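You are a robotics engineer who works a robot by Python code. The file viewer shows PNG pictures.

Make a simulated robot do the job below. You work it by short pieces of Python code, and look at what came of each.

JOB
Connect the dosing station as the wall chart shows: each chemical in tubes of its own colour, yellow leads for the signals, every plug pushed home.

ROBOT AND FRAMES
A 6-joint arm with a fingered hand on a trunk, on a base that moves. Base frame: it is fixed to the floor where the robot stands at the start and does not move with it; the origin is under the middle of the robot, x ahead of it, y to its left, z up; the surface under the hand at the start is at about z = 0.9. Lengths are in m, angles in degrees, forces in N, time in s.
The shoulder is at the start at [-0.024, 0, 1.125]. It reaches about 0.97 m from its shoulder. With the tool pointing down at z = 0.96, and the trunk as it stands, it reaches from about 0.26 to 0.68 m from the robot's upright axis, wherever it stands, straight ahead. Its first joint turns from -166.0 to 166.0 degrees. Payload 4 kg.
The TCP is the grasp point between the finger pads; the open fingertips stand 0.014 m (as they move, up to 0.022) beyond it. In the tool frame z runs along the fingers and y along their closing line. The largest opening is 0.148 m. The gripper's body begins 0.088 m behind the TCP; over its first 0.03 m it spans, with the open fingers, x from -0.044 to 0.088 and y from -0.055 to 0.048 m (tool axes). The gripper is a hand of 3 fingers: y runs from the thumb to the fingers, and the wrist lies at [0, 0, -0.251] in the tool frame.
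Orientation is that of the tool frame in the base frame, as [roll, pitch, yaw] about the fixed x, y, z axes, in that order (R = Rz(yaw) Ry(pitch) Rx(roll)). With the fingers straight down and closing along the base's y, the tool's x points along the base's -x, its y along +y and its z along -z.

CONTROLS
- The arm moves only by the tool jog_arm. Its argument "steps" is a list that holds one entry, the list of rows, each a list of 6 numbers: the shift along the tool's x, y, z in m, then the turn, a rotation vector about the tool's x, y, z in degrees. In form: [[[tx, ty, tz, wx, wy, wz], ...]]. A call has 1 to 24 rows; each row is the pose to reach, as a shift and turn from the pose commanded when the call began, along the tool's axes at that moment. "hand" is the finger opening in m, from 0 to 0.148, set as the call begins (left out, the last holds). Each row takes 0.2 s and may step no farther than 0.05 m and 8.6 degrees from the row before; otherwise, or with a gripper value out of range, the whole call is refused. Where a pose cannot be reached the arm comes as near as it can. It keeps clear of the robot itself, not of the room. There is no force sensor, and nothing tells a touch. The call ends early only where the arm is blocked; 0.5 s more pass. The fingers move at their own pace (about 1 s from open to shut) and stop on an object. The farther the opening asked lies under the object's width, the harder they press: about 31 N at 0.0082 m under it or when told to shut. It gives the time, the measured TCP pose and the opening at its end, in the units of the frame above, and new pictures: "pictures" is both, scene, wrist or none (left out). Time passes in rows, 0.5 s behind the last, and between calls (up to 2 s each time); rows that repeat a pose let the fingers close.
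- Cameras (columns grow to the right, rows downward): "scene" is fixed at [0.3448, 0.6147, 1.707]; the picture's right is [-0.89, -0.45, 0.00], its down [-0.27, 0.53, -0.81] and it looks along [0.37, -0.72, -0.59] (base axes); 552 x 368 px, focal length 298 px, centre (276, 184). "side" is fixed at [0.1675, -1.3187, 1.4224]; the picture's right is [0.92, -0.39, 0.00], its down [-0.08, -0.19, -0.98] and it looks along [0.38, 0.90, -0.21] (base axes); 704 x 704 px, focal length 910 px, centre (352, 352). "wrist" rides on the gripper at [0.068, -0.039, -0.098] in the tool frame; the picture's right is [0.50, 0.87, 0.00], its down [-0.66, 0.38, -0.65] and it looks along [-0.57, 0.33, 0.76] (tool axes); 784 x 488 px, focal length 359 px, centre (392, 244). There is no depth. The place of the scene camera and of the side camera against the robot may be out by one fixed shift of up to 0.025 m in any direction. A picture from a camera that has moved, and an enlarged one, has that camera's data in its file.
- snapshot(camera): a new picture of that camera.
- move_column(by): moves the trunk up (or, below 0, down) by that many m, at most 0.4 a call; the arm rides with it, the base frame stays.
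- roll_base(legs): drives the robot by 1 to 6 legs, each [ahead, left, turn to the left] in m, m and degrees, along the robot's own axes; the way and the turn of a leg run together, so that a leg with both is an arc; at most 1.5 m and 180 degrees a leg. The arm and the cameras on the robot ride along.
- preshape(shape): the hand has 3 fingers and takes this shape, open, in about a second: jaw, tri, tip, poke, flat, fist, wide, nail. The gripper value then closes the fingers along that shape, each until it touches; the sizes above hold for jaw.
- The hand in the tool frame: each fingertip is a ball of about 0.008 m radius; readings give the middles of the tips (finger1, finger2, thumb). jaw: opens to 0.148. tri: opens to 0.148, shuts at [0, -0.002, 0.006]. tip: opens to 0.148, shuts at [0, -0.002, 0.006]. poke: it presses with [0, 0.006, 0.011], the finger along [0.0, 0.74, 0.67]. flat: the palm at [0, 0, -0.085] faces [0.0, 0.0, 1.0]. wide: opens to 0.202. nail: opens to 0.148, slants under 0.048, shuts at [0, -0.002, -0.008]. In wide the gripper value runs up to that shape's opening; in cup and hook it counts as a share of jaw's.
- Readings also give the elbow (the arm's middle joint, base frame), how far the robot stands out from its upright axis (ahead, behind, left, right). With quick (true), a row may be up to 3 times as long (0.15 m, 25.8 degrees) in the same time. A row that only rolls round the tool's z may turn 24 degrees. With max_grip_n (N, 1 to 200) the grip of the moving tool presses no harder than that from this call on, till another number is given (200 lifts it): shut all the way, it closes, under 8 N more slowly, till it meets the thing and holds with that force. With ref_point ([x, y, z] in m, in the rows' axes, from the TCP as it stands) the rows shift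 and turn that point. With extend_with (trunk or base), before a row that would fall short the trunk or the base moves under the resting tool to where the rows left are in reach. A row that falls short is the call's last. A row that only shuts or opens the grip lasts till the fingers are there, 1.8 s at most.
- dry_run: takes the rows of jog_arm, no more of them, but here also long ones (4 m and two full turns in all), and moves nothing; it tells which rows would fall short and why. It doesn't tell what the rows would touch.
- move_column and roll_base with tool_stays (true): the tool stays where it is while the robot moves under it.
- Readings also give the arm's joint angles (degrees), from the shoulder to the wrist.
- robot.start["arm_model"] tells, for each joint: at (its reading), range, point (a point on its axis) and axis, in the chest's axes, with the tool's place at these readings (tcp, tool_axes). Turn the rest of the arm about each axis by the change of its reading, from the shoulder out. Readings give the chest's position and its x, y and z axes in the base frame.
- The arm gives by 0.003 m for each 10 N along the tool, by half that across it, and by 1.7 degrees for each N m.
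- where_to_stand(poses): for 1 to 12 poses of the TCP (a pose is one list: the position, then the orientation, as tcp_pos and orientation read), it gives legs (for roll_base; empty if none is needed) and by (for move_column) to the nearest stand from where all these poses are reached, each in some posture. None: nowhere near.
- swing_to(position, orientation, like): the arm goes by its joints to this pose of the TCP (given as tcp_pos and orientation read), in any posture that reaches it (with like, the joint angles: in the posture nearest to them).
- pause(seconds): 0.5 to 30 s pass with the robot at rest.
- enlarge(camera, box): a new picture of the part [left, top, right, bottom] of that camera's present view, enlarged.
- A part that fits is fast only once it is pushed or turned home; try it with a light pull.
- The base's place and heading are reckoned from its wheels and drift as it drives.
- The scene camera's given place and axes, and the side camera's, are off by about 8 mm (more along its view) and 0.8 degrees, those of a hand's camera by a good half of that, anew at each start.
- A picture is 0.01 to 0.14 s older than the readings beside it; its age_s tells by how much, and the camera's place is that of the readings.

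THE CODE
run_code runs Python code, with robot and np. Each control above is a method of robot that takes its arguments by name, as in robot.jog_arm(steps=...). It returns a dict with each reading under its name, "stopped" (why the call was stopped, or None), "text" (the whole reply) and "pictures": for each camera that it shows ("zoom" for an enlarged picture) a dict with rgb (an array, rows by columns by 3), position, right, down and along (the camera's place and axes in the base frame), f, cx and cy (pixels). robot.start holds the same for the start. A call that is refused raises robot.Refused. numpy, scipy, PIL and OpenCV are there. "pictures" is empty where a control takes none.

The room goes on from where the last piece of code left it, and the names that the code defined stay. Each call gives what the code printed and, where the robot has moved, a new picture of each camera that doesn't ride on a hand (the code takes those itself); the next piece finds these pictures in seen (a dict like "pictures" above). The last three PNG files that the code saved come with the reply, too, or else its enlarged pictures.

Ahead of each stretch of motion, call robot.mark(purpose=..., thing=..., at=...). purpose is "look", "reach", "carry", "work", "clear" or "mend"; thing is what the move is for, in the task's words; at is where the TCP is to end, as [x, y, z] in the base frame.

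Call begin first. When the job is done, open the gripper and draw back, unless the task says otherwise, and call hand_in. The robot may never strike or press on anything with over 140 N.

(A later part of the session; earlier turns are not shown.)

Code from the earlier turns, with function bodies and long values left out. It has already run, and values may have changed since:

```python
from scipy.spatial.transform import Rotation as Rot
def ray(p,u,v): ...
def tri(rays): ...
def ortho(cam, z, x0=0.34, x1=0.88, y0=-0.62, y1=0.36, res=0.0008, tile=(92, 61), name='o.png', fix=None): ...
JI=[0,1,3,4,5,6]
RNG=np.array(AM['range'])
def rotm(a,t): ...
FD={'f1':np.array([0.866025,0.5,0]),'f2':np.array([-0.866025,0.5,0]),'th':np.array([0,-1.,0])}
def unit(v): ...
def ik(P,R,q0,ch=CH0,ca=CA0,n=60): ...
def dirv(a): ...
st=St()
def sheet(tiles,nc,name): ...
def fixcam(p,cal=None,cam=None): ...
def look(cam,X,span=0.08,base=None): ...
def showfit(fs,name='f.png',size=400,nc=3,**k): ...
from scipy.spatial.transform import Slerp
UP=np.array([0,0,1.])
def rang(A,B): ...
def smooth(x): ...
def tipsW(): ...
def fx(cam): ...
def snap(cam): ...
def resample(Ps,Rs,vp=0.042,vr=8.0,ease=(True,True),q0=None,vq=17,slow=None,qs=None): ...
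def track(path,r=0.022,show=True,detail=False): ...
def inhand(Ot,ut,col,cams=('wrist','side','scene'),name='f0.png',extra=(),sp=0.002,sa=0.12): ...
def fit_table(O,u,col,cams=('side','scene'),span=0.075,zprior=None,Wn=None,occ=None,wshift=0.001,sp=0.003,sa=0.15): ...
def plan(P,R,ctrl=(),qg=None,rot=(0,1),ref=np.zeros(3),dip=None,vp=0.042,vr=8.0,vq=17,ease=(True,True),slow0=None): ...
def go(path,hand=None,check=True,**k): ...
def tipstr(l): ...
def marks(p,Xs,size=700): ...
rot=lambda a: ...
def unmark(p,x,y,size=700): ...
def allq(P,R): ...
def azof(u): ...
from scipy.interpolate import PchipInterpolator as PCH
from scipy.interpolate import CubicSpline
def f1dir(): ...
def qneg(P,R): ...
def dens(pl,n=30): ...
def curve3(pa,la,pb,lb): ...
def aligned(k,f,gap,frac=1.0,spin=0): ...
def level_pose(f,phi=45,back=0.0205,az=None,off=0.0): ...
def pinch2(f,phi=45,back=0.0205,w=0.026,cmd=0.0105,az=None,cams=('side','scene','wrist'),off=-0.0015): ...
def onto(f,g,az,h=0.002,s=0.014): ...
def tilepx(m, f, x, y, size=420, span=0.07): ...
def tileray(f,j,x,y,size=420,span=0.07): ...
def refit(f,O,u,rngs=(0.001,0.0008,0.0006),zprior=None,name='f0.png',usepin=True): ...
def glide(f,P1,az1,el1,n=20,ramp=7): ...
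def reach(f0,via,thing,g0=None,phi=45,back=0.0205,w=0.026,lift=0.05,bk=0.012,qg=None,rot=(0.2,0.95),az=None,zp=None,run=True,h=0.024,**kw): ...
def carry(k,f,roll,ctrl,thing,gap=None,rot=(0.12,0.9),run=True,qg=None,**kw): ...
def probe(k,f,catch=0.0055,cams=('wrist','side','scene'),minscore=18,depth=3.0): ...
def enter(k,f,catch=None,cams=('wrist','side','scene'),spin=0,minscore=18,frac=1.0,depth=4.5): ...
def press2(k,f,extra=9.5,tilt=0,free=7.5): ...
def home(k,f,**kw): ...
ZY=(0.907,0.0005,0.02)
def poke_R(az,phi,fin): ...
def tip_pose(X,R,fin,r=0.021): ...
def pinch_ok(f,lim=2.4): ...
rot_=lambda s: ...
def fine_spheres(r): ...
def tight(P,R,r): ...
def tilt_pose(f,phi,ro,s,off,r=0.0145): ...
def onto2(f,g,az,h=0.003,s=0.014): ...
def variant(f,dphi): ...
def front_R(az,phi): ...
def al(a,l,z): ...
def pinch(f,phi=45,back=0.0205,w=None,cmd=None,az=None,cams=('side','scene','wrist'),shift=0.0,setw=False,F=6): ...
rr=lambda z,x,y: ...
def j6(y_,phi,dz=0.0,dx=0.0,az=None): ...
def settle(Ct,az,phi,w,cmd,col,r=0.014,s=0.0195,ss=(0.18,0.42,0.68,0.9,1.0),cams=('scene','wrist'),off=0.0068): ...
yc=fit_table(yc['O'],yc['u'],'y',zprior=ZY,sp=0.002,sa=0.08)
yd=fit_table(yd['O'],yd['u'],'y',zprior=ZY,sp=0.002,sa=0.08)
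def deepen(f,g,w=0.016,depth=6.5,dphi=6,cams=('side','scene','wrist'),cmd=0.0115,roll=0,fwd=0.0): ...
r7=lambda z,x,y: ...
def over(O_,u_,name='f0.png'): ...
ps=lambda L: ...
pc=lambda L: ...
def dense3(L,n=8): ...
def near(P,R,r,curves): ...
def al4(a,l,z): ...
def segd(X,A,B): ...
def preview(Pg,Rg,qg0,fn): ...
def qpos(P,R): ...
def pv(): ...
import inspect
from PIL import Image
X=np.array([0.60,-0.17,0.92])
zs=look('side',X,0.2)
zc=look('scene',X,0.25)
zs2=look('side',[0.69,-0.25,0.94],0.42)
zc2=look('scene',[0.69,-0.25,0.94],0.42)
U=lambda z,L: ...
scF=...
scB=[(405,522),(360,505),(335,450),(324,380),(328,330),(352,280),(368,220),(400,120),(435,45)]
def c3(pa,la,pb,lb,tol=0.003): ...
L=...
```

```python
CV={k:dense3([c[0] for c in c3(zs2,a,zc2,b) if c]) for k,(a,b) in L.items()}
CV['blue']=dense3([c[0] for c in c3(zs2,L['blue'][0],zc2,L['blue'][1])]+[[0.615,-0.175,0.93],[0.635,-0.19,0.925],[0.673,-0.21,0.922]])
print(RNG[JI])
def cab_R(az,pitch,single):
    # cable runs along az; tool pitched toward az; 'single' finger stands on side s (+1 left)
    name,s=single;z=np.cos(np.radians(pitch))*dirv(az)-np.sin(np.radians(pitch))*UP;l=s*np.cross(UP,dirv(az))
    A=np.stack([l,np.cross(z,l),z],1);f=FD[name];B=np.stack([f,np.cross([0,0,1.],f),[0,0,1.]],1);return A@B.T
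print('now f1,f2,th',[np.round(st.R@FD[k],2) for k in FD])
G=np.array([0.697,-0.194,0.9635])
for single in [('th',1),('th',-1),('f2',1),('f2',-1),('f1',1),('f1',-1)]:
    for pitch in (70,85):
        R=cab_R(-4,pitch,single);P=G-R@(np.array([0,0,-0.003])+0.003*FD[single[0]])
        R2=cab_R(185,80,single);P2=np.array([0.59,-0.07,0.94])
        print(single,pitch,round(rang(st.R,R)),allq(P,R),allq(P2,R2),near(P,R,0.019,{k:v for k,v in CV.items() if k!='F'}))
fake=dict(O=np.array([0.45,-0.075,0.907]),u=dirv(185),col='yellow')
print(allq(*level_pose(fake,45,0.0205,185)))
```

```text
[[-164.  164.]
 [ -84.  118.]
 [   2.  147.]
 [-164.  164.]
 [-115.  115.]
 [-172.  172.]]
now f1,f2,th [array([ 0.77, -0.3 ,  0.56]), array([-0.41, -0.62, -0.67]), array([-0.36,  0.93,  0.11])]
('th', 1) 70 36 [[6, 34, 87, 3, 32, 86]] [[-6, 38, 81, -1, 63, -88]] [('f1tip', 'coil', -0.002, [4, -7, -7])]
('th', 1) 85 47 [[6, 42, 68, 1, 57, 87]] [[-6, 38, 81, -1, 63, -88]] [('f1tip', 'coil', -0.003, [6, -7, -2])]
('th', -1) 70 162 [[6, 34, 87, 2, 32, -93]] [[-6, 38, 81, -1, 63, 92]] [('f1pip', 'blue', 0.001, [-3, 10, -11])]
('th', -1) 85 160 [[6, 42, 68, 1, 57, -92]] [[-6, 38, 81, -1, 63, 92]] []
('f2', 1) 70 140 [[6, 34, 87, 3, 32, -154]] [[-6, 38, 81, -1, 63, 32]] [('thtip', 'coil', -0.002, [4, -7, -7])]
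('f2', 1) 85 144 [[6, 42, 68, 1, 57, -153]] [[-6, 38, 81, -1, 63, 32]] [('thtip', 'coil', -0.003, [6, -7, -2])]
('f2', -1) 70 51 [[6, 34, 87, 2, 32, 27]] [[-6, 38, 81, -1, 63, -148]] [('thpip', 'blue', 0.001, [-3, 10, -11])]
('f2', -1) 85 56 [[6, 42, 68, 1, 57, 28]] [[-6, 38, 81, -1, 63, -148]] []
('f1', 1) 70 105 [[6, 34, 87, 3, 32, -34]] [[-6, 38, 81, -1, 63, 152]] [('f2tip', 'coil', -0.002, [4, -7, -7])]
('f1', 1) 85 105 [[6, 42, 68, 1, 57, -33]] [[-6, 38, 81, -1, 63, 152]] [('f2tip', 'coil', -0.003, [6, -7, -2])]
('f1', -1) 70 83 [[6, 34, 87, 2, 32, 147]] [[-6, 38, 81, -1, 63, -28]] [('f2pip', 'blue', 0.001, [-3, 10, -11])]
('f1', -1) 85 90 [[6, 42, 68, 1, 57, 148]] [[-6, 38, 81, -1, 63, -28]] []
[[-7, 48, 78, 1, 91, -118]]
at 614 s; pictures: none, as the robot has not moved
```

```python
G=np.array([0.697,-0.194,0.9635]);R=cab_R(-4,80,('f2',-1));P=G-R@(np.array([0,0,-0.003])+0.003*FD['f2'])
st.target='B'
path=plan(P,R,ctrl=[st.P+np.array([-0.07,0,0.005]),P+np.array([0,0,0.07])],qg=qpos(P,R),rot=(0.1,0.85),vp=0.035,slow0=0.8)
qs,bad,worst=track(path,r=0.019)
hits=[near(p,r,0.019,{k:v for k,v in CV.items()}) for p,r in path];print(hits)
if not bad:
    robot.mark(purpose='mend',thing='yellow lead that slipped behind the tubes',at=list(map(float,P)))
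    go(path,hand=0.022,max_grip_n=5);st.target=None
    Wn=snap('wrist');print(np.round(tipsW(),4))
    sheet([marks(look('side',G,0.12),[G]),marks(look('scene',G,0.14),[G])],2,'a.png');Image.fromarray(Wn['rgb']).save('b.png')
```

```text
rows 11 q end [ 6. 39. 75.  1. 49. 28.] min|J6| 40 bad [] clear {'panel': (0.0057, 'f1tip', 0)}
[[], [], [], [], [], [], [], [], [], [('f1tip', 'F', 0.001, [-2, -13, -3]), ('thtip', 'F', 0.0, [-2, -13, -1])], [('f1tip', 'F', 0.002, [1, -13, 7]), ('thtip', 'F', 0.003, [-5, -12, 8])]]
 t 617.0 tcp [ 0.6971 -0.1909  0.9602] err mm [-0.7  0.1 -0.4] deg 0.34 w 0.0214 q [ 5.6 39.3 74.3  1.1 49.1 27.8]
[[ 0.714  -0.183   0.9566]
 [ 0.6962 -0.2101  0.9532]
 [ 0.6819 -0.1805  0.9513]]
at 617 s; pictures: scene, side, a.png, b.png
```

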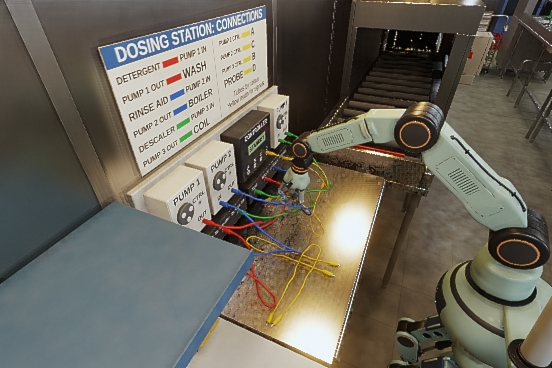

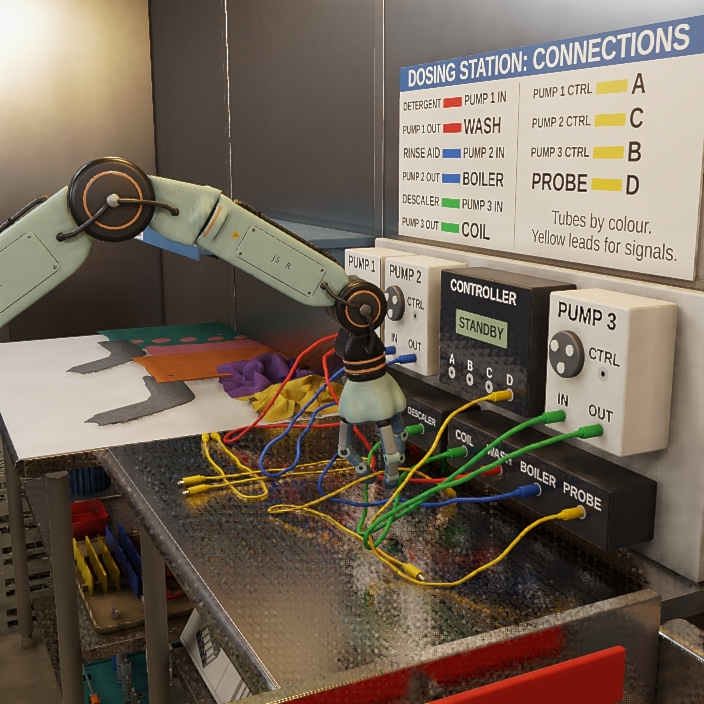

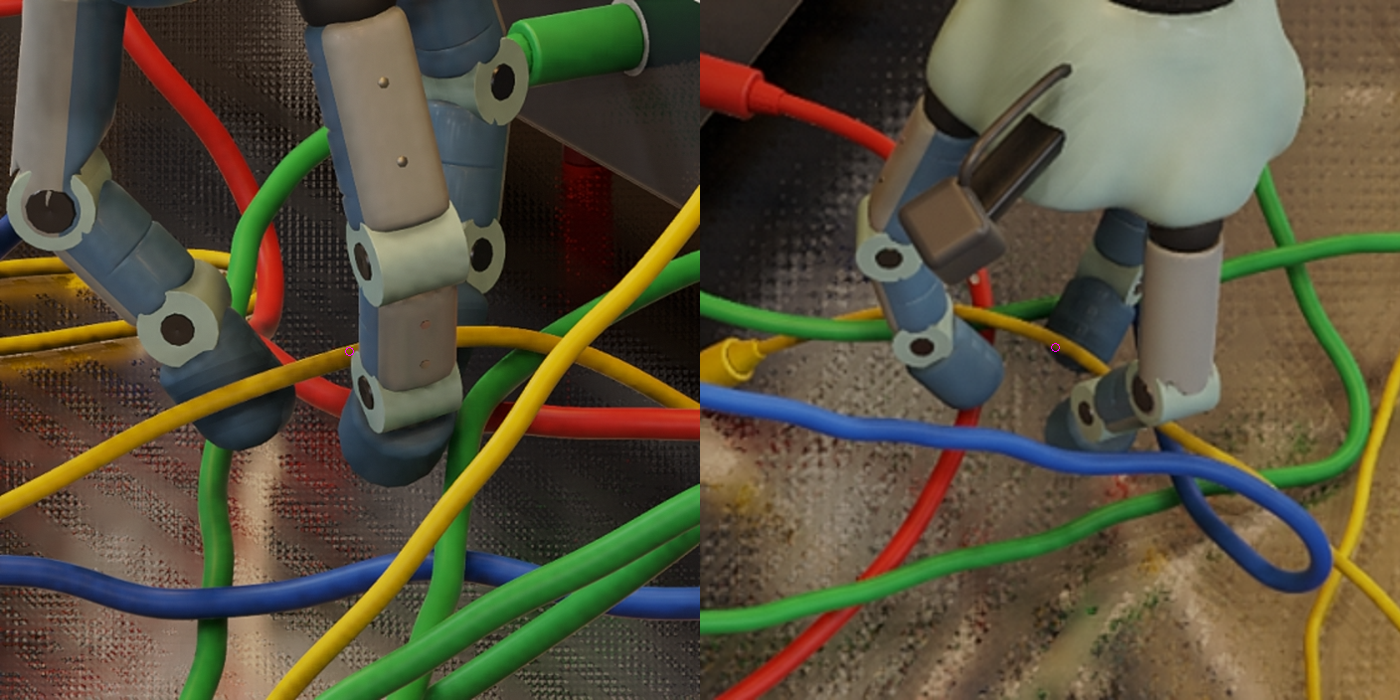

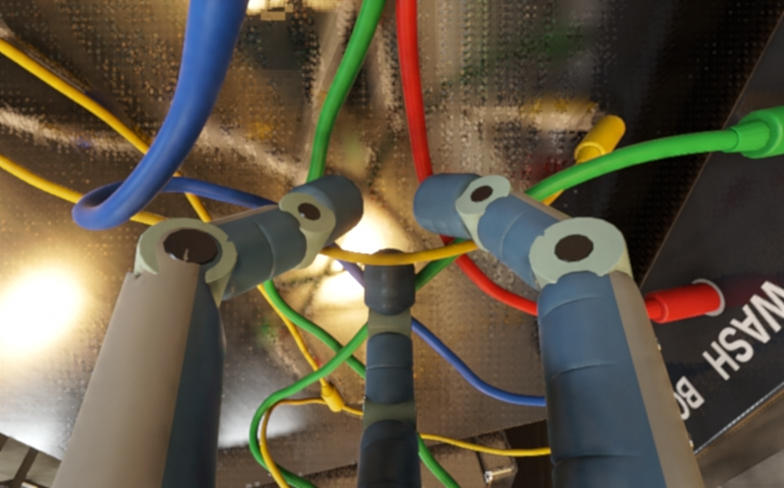

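```python
def turnpath(W,single,vp=0.04,vr=8.4,ease=(True,True),slow0=1.0):
    # W: (x,y,z,az,pitch toward +x)
    K=np.array(W,float);K[0,:3]=st.P
    t=np.r_[0,np.cumsum(np.linalg.norm(np.diff(K[:,:3],axis=0),axis=1)**0.75+1e-3)];t/=t[-1];ss=np.linspace(0,1,161)
    Ps=list(CubicSpline(t,K[:,:3],bc_type='natural')(ss));A=PCH(t,K[:,3:])(ss)
    Rs=[rotm(np.array([0,1.,0]),-np.radians(90-p))@cab_R(a,90,single) for a,p in A]
    d0=Rot.from_matrix(Rs[0].T@st.R).as_rotvec();Rs=[r@Rot.from_rotvec(d0*(1-smooth(min(1,3*s)))).as_matrix() for r,s in zip(Rs,ss)]
    q=st.q.copy();qs=[]
    for P,R in zip(Ps,Rs):
        q,e=ik(P,R,q,st.ch,st.ca,30);qs.append(q.copy())
        if e>1e-3: print('ik err',P,e)
    slow=[1+slow0*max(0,1-np.linalg.norm(p-Ps[0])/0.06) for p in Ps]
    return resample(Ps,Rs,vp,vr,ease,qs=qs,slow=slow)
W=[(0,0,0,-4,80),(0.70,-0.195,1.04,-4,80),(0.665,-0.19,1.14,5,78),(0.585,-0.16,1.26,70,72),(0.555,-0.11,1.27,135,76),(0.555,-0.08,1.12,185,88)]
path=turnpath(W,('f2',-1));qs,bad,worst=track(path,r=0.01)
for (P,R),q in list(zip(path,st.planq))[::2]: print(P,np.round(q[JI]))
```

```text
rows 30 q end [  -6.   13.   90.   -1.   67. -149.] min|J6| 50 bad [] clear {}
[ 0.6981 -0.1916  0.9693] [ 6. 39. 74.  1. 50. 28.]
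[ 0.7013 -0.1945  1.0162] [ 6. 36. 70.  1. 56. 27.]
[ 0.6861 -0.1928  1.0936] [ 6. 30. 69.  2. 63. 24.]
[ 0.6521 -0.1889  1.1641] [ 7. 20. 73.  3. 66. 13.]
[ 0.6279 -0.1852  1.2045] [ 7. 14. 77.  3. 67. -4.]
[ 0.6095 -0.1786  1.2314] [  6.  10.  79.   3.  67. -20.]
[ 0.5935 -0.1683  1.2511] [  5.   6.  81.   2.  68. -36.]
[ 0.5802 -0.1541  1.2644] [  3.   4.  82.   2.  69. -51.]
[ 0.5717 -0.1419  1.2704] [  2.   3.  82.   1.  70. -65.]
[ 0.5649 -0.1302  1.2731] [  0.   3.  81.   0.  72. -80.]
[ 0.5585 -0.1176  1.2727] [ -2.   3.  81.  -1.  74. -95.]
[ 0.5513 -0.1011  1.2628] [  -4.    3.   82.   -2.   74. -109.]
[ 0.5478 -0.0888  1.2375] [  -6.    4.   85.   -2.   73. -124.]
[ 0.549  -0.0817  1.1904] [  -6.    7.   88.   -2.   70. -140.]
[ 0.5539 -0.0801  1.1319] [  -6.   12.   90.   -1.   67. -148.]
at 617 s; pictures: none, as the robot has not moved
```

```python
robot.mark(purpose='mend',thing='yellow lead: lift it out of the tubes',at=[0.555,-0.08,1.12])
go([(st.P,st.R)]*2,hand=0.002,max_grip_n=5);print(tipstr(st.r))
go(path[:19])
Wn=snap('wrist');Image.fromarray(Wn['rgb']).save('c.png')
Image.fromarray(look('side',[0.6,-0.2,1.1],0.55)['rgb']).save('a.png');Image.fromarray(look('scene',[0.6,-0.2,1.05],0.55)['rgb']).save('b.png')
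```

```text
t 618.5 tcp [ 0.6979 -0.1899  0.9599] err mm [ 0.9  1.  -0.3] deg 0.16 w 0.0 q [ 5.5 39.3 74.4  1.2 48.9 27.8]
f1 r  8.4 t  0.7 z  8.1 | f2 r  6.7 t -0.6 z  8.8 | th r  5.9 t  0.3 z  8.3
 t 622.9 tcp [ 0.5631 -0.1314  1.2736] err mm [-1.8 -1.2  0.5] deg 0.31 w 0.0 q [  0.1   2.4  81.9  -0.2  72.  -80.5]
at 624 s; pictures: scene, side, c.png, a.png, b.png
```

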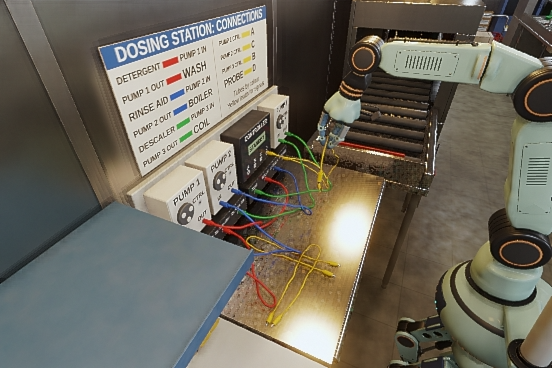

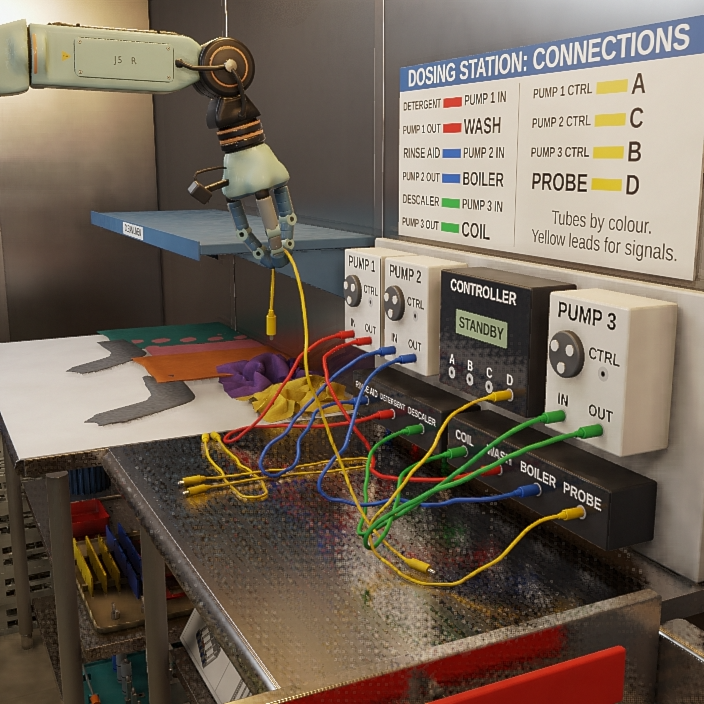

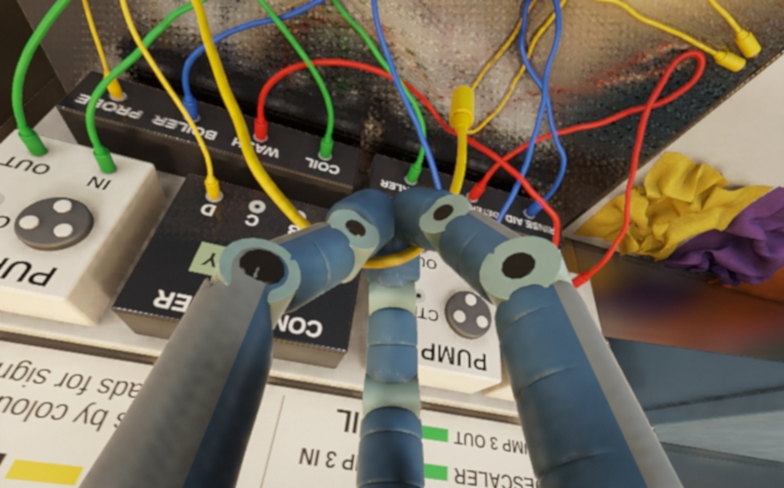

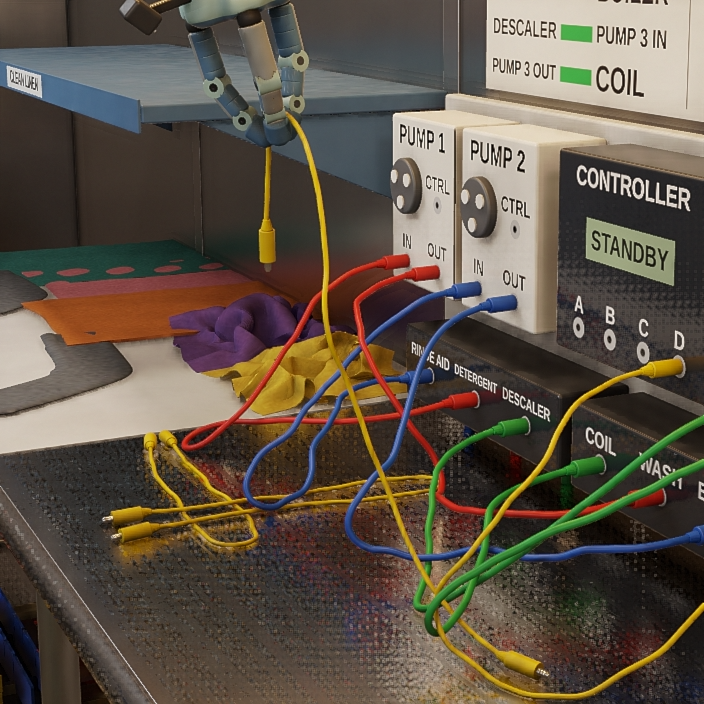

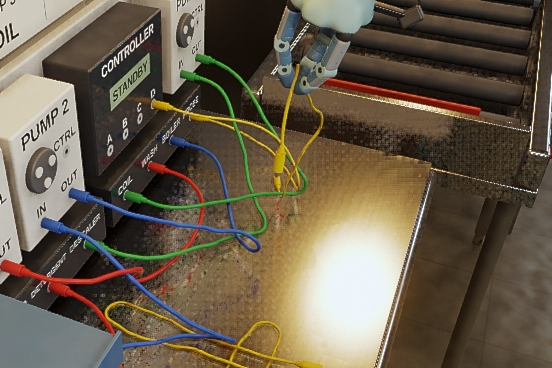

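```python
pa=look('side',[0.6,-0.2,1.1],0.55);pb=look('scene',[0.6,-0.2,1.05],0.55)
X,e=tri([ray(pa,267,263),ray(pb,278,175)]);print(X,e)
fh=inhand(st.R.T@(X-st.P),st.R.T@(-UP),'yellow',name='a.png',sp=0.004)
print(fh['O'],fh['u'],fh['O']-st.P)
print(ZY)
yd=fit_table(yd['O'],yd['u'],'yellow',zprior=ZY);yc=fit_table(yc['O'],yc['u'],'yellow',zprior=ZY);showfit([yd,yc],'b.png',380,4)
print(yd['O'],azof(yd['u']),yc['O'],azof(yc['u']))
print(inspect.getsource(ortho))
ortho(fixcam(robot.enlarge(camera='scene',box=[230,190,380,290])['pictures']['zoom'],cam='scene'),0.903,0.38,0.72,-0.2,0.14,0.0005,name='c.png',fix=fx('scene')) if False else None
```

```text
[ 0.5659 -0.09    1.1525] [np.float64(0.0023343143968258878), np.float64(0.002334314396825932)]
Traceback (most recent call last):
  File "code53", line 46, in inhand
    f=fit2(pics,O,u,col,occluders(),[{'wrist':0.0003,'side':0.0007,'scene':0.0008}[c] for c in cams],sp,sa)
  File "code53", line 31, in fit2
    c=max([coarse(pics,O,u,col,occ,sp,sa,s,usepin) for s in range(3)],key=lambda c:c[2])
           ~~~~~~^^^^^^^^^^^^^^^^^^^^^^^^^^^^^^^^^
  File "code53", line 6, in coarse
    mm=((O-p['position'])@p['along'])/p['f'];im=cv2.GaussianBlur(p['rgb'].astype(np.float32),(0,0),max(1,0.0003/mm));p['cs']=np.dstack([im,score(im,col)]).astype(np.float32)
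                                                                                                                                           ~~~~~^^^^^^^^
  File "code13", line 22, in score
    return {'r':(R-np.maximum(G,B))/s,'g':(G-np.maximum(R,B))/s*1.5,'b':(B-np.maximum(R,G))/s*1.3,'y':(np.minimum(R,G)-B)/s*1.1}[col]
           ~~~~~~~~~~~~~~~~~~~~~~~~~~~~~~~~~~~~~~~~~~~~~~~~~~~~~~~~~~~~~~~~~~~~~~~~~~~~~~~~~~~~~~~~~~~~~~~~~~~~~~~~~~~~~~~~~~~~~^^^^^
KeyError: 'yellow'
at 624 s; pictures: 2446_zoom.png, 2447_zoom.png, 2448_zoom.png
```

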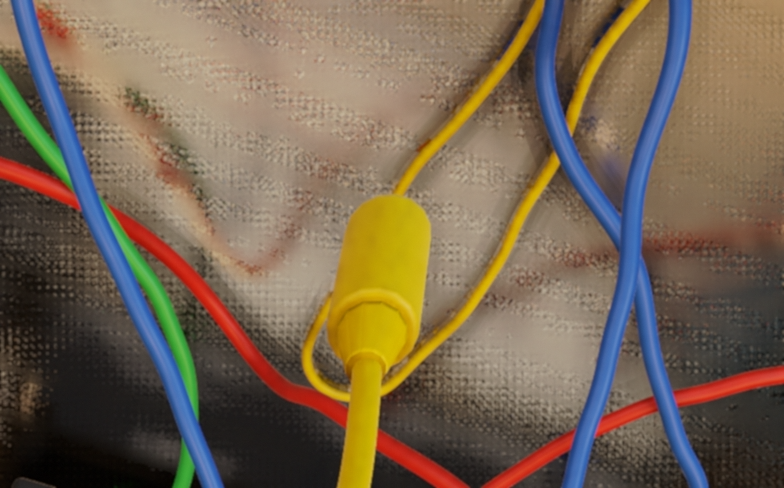

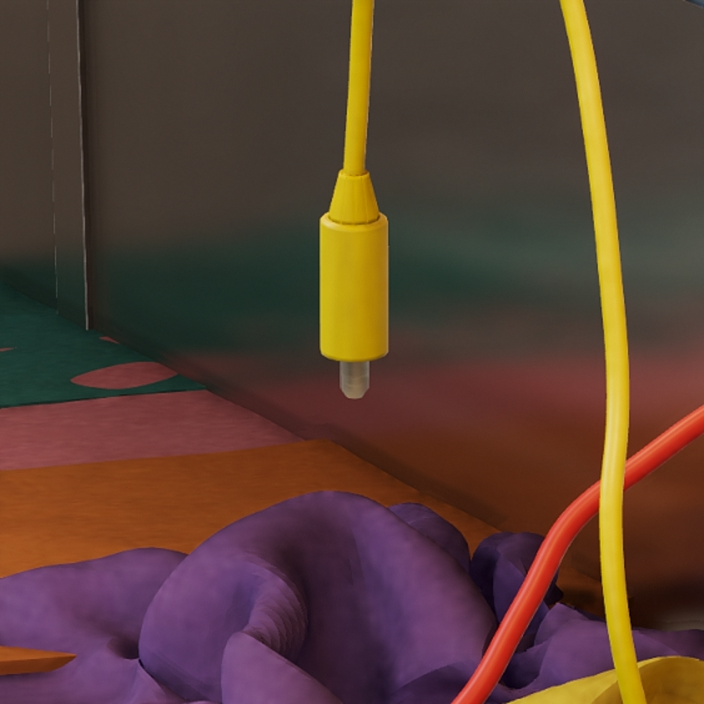

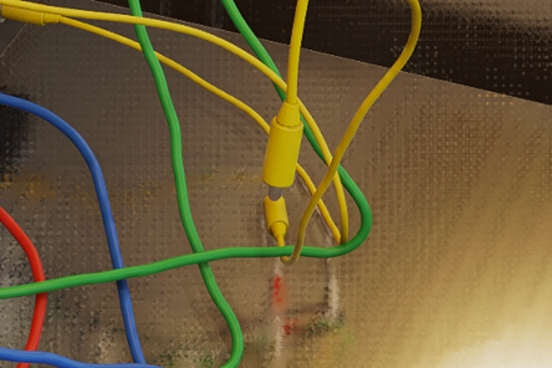

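```python
print(ZY)
yd=fit_table(yd['O'],yd['u'],'y',zprior=ZY);yc=fit_table(yc['O'],yc['u'],'y',zprior=ZY);showfit([yd,yc],'b.png',380,4)
print(yd['O'],azof(yd['u']),yc['O'],azof(yc['u']))
```

```text
(0.907, 0.0005, 0.02)
 fit [ 0.4525 -0.0176  0.9067] [-0.9847 -0.1703 -0.0355] az -170.2 el -2.0 [('side', 40, 0.04), ('scene', 58, 0.08)] shift mm [ 0.02 -0.03  0.06 -0.  ]
  score 64
 fit [0.4553 0.028  0.9067] [-0.9988 -0.0025 -0.0482] az -179.9 el -2.8 [('side', 48, 0.05), ('scene', 45, 0.08)] shift mm [ 0.13 -0.06  0.33  0.17]
  score 62
[ 0.4525 -0.0176  0.9067] -170.1873030816396 [0.4553 0.028  0.9067] -179.8577080417309
at 624 s; pictures: b.png
```

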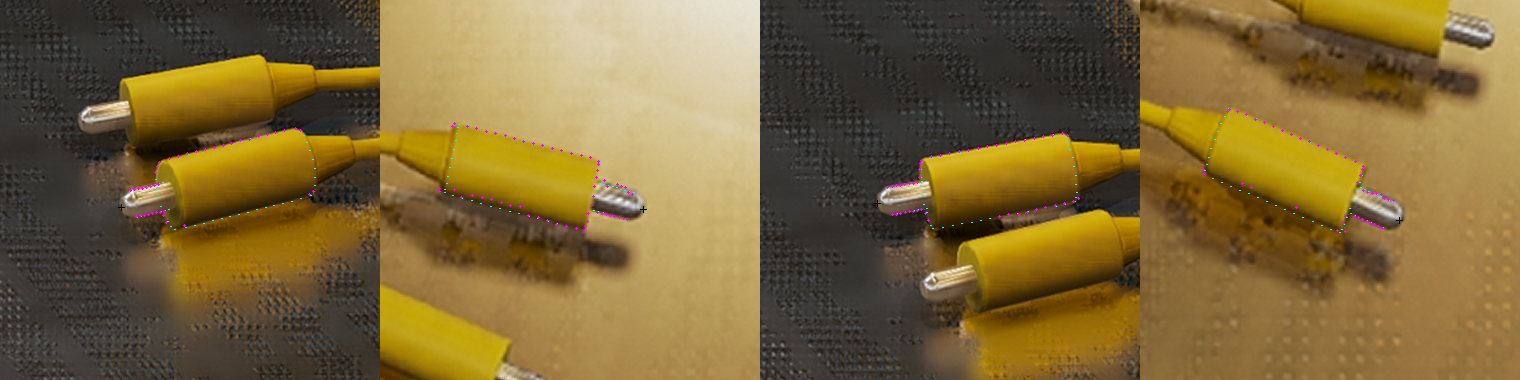

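```python
X0=np.array([0.438,-0.079]);dd=dirv(7)[:2]
arc=[(0.041,0.136),(0.085,0.109),(0.122,0.073),(0.146,0.042),(0.157,0.028)]
W=[(0,0,0,99,73),(0.535,-0.10,1.23,145,80),(0.492,-0.077,1.13,190,90)]+[tuple(X0+a*dd)+(0.9005+h,197,92) for a,h in arc]
def turnpath2(W,single,slowz=1.09,**k):
    K=np.array(W,float);K[0,:3]=st.P
    t=np.r_[0,np.cumsum(np.linalg.norm(np.diff(K[:,:3],axis=0),axis=1)**0.75+1e-3)];t/=t[-1];ss=np.linspace(0,1,201)
    Ps=list(CubicSpline(t,K[:,:3],bc_type='natural')(ss));A=PCH(t,K[:,3:])(ss)
    Rs=[rotm(np.array([0,1.,0]),-np.radians(90-p))@cab_R(a,90,single) for a,p in A]
    d0=Rot.from_matrix(Rs[0].T@st.R).as_rotvec();print(np.degrees(d0));Rs=[r@Rot.from_rotvec(d0*(1-smooth(min(1,3*s)))).as_matrix() for r,s in zip(Rs,ss)]
    q=st.q.copy();qs=[]
    for P,R in zip(Ps,Rs):
        q,e=ik(P,R,q,st.ch,st.ca,30);qs.append(q.copy())
        if e>1e-3: print('ik err',P,e)
    slow=[1+1.0*np.clip((slowz+0.06-p[2])/0.08,0,1) for p in Ps]
    return resample(Ps,Rs,0.04,8.4,(True,True),qs=qs,slow=slow)
path=turnpath2(W,('f2',-1));qs,bad,worst=track(path,r=0.01)
for (P,R),q in list(zip(path,st.planq))[::2]: print(P,np.round(q[JI]),near(P,R,0.01,{'blue':CV['blue']}))
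if not bad and len(path)<=24:
    robot.mark(purpose='mend',thing='yellow lead: lay its plug on the free table',at=list(map(float,path[-1][0])))
    go(path)
    sheet([marks(look('side',[0.55,-0.12,0.93],0.3),[]),marks(look('scene',[0.55,-0.12,0.93],0.36),[])],2,'a.png')
```

```text
[  0.4837   0.709  -11.4861]
 rows 25 q end [  -7.   34.   89.   -1.   51. -159.] min|J6| 51 bad [] clear {'table': (0.0127, 'thtip', 24)}
[ 0.5611 -0.1291  1.2708] [ -0.   2.  82.  -0.  72. -84.] []
[ 0.5529 -0.1193  1.259 ] [ -2.   2.  84.  -1.  72. -96.] []
[ 0.5418 -0.1068  1.2417] [  -4.    2.   86.   -2.   72. -110.] []
[ 0.5274 -0.0935  1.2154] [  -5.    3.   90.   -2.   72. -124.] []
[ 0.5125 -0.0838  1.1821] [  -6.    4.   94.   -1.   71. -139.] []
[ 0.4922 -0.077   1.1305] [  -7.    5.  101.   -1.   67. -152.] []
[ 0.4765 -0.0754  1.0826] [  -8.    6.  107.   -1.   60. -157.] []
[ 0.4751 -0.0745  1.044 ] [  -8.    9.  110.   -1.   55. -159.] []
[ 0.5029 -0.071   1.0193] [  -8.   15.  106.   -1.   53. -159.] []
[ 0.5356 -0.067   0.9997] [  -7.   21.  100.   -1.   53. -159.] []
[ 0.561  -0.0639  0.971 ] [  -7.   26.   96.   -1.   52. -159.] []
[ 0.5832 -0.0612  0.9421] [  -7.   32.   92.   -1.   51. -159.] []
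[ 0.5938 -0.0599  0.9285] [  -7.   34.   89.   -1.   51. -159.] []
at 624 s; pictures: none, as the robot has not moved
```

```python
W=[(0,0,0,110,73),(0.535,-0.10,1.23,152,80),(0.492,-0.077,1.13,197,90)]+[tuple(X0+a*dd)+(0.9005+h,204,92) for a,h in arc]
path=turnpath2(W,('f2',-1),slowz=1.075);qs,bad,worst=track(path,r=0.01)
if not bad and len(path)<=24:
    robot.mark(purpose='mend',thing='yellow lead: lay its plug on the free table',at=list(map(float,path[-1][0])))
    go(path)
    sheet([marks(look('side',[0.55,-0.12,0.93],0.3),[]),marks(look('scene',[0.55,-0.12,0.93],0.36),[])],2,'a.png')
```

```text
[ 0.4129  0.7509 -0.4863]
 rows 25 q end [  -7.   34.   89.   -1.   51. -166.] min|J6| 51 bad [] clear {'table': (0.0127, 'thtip', 24)}
at 624 s; pictures: none, as the robot has not moved
```

```python
path=path[1:];print(rang(st.R,path[0][1]),np.linalg.norm(st.P-path[0][0]))
if rang(st.R,path[0][1])>8.5: path[0]=(path[0][0],Slerp([0,1],Rot.from_matrix([st.R,path[0][1]]))(0.85).as_matrix())
print([round(rang(a[1],b[1]),1) for a,b in zip([(st.P,st.R)]+path,path)])
robot.mark(purpose='mend',thing='yellow lead: lay its plug on the free table',at=list(map(float,path[-1][0])))
go(path)
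sheet([marks(look('side',[0.55,-0.12,0.93],0.3),[]),marks(look('scene',[0.55,-0.12,0.93],0.36),[])],2,'a.png')
```

```text
9.88296425435447 0.012630168125558082
[np.float64(8.4), np.float64(9.7), np.float64(8.2), np.float64(8.2), np.float64(8.2), np.float64(8.2), np.float64(8.2), np.float64(8.2), np.float64(8.2), np.float64(8.2), np.float64(5.6), np.float64(2.7), np.float64(1.8), np.float64(1.1), np.float64(0.2), np.float64(0.0), np.float64(0.0), np.float64(0.0), np.float64(0.0), np.float64(0.0), np.float64(0.0), np.float64(0.0), np.float64(0.0), np.float64(0.0)]
Traceback (most recent call last):
  File "code359", line 5, in <module>
    go(path)
    ~~^^^^^^
  File "code75", line 17, in go
    r=robot.jog_arm(steps=[rows_of(part)],**kw);upd(r)
Refused: row 2 steps farther than a row can; nothing moved
at 624 s; pictures: scene, side
```

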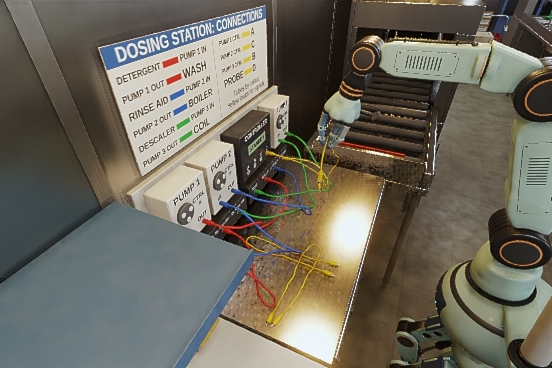

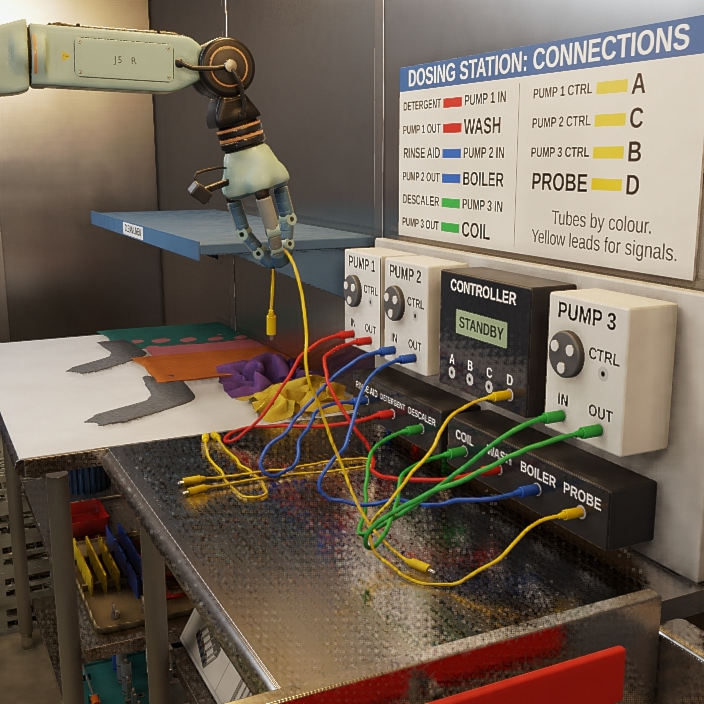

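```python
path=turnpath2(W,('f2',-1),slowz=1.075);path=path[:-2]+path[-1:]
robot.mark(purpose='mend',thing='yellow lead: lay its plug on the free table',at=list(map(float,path[-1][0])))
go(path)
sheet([marks(look('side',[0.55,-0.12,0.93],0.3),[]),marks(look('scene',[0.55,-0.12,0.93],0.36),[])],2,'a.png')
```

```text
[ 0.4129  0.7509 -0.4863]
 t 628.9 tcp [ 0.5947 -0.0569  0.9278] err mm [ 0.9  3.  -0.7] deg 0.3 w 0.0 q [  -7.4   34.6   89.1   -0.6   50.7 -166.1]
at 629 s; pictures: scene, side, a.png
```

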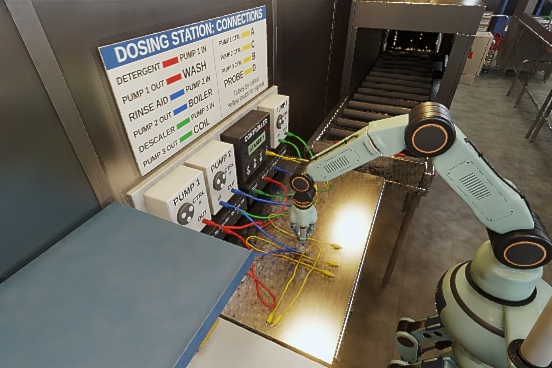

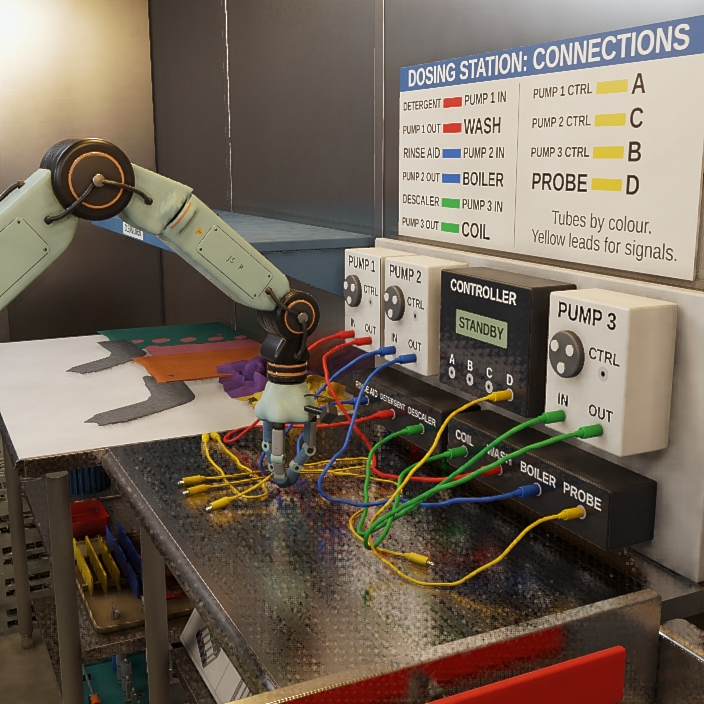

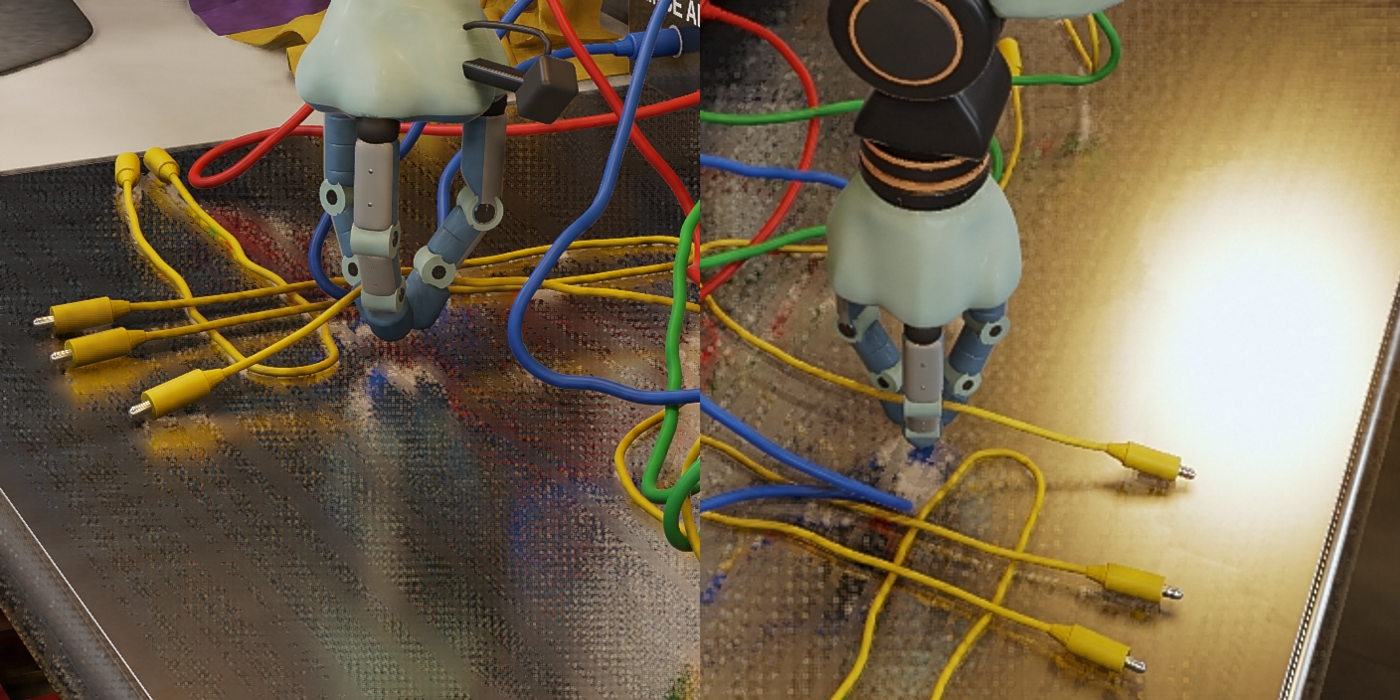

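```python
za=look('side',[0.55,-0.12,0.93],0.3);zb=look('scene',[0.55,-0.12,0.93],0.36)
O,e=tri([r7(za,150,404),r7(zb,478,468)]);O2,e2=tri([r7(za,208,379),r7(zb,425,453)]);print(O,O2,e,e2)
fF=fit_table(O,unit(O-O2),'y');showfit([fF],'a.png',380,2)
z1=look('side',[0.70,-0.02,0.98],0.36);z2=look('scene',[0.70,-0.02,0.98],0.36)
sheet([marks(z1,[]),marks(z2,[])],2,'b.png')
Image.fromarray(snap('wrist')['rgb']).save('c.png')
```

```text
[ 0.4692 -0.0922  0.9078] [ 0.4958 -0.0859  0.9123] [np.float64(0.00047783456796442474), np.float64(0.00047783456796421706)] [np.float64(0.0013459435882919274), np.float64(0.0013459435882919933)]
 fit [ 0.4692 -0.0917  0.9066] [-0.9589 -0.2209 -0.1782] az -167.0 el -10.3 [('side', 56, 0.11), ('scene', 59, 0.09)] shift mm [ 0.01 -0.    0.01  0.03]
  score 98
at 629 s; pictures: a.png, b.png, c.png
```

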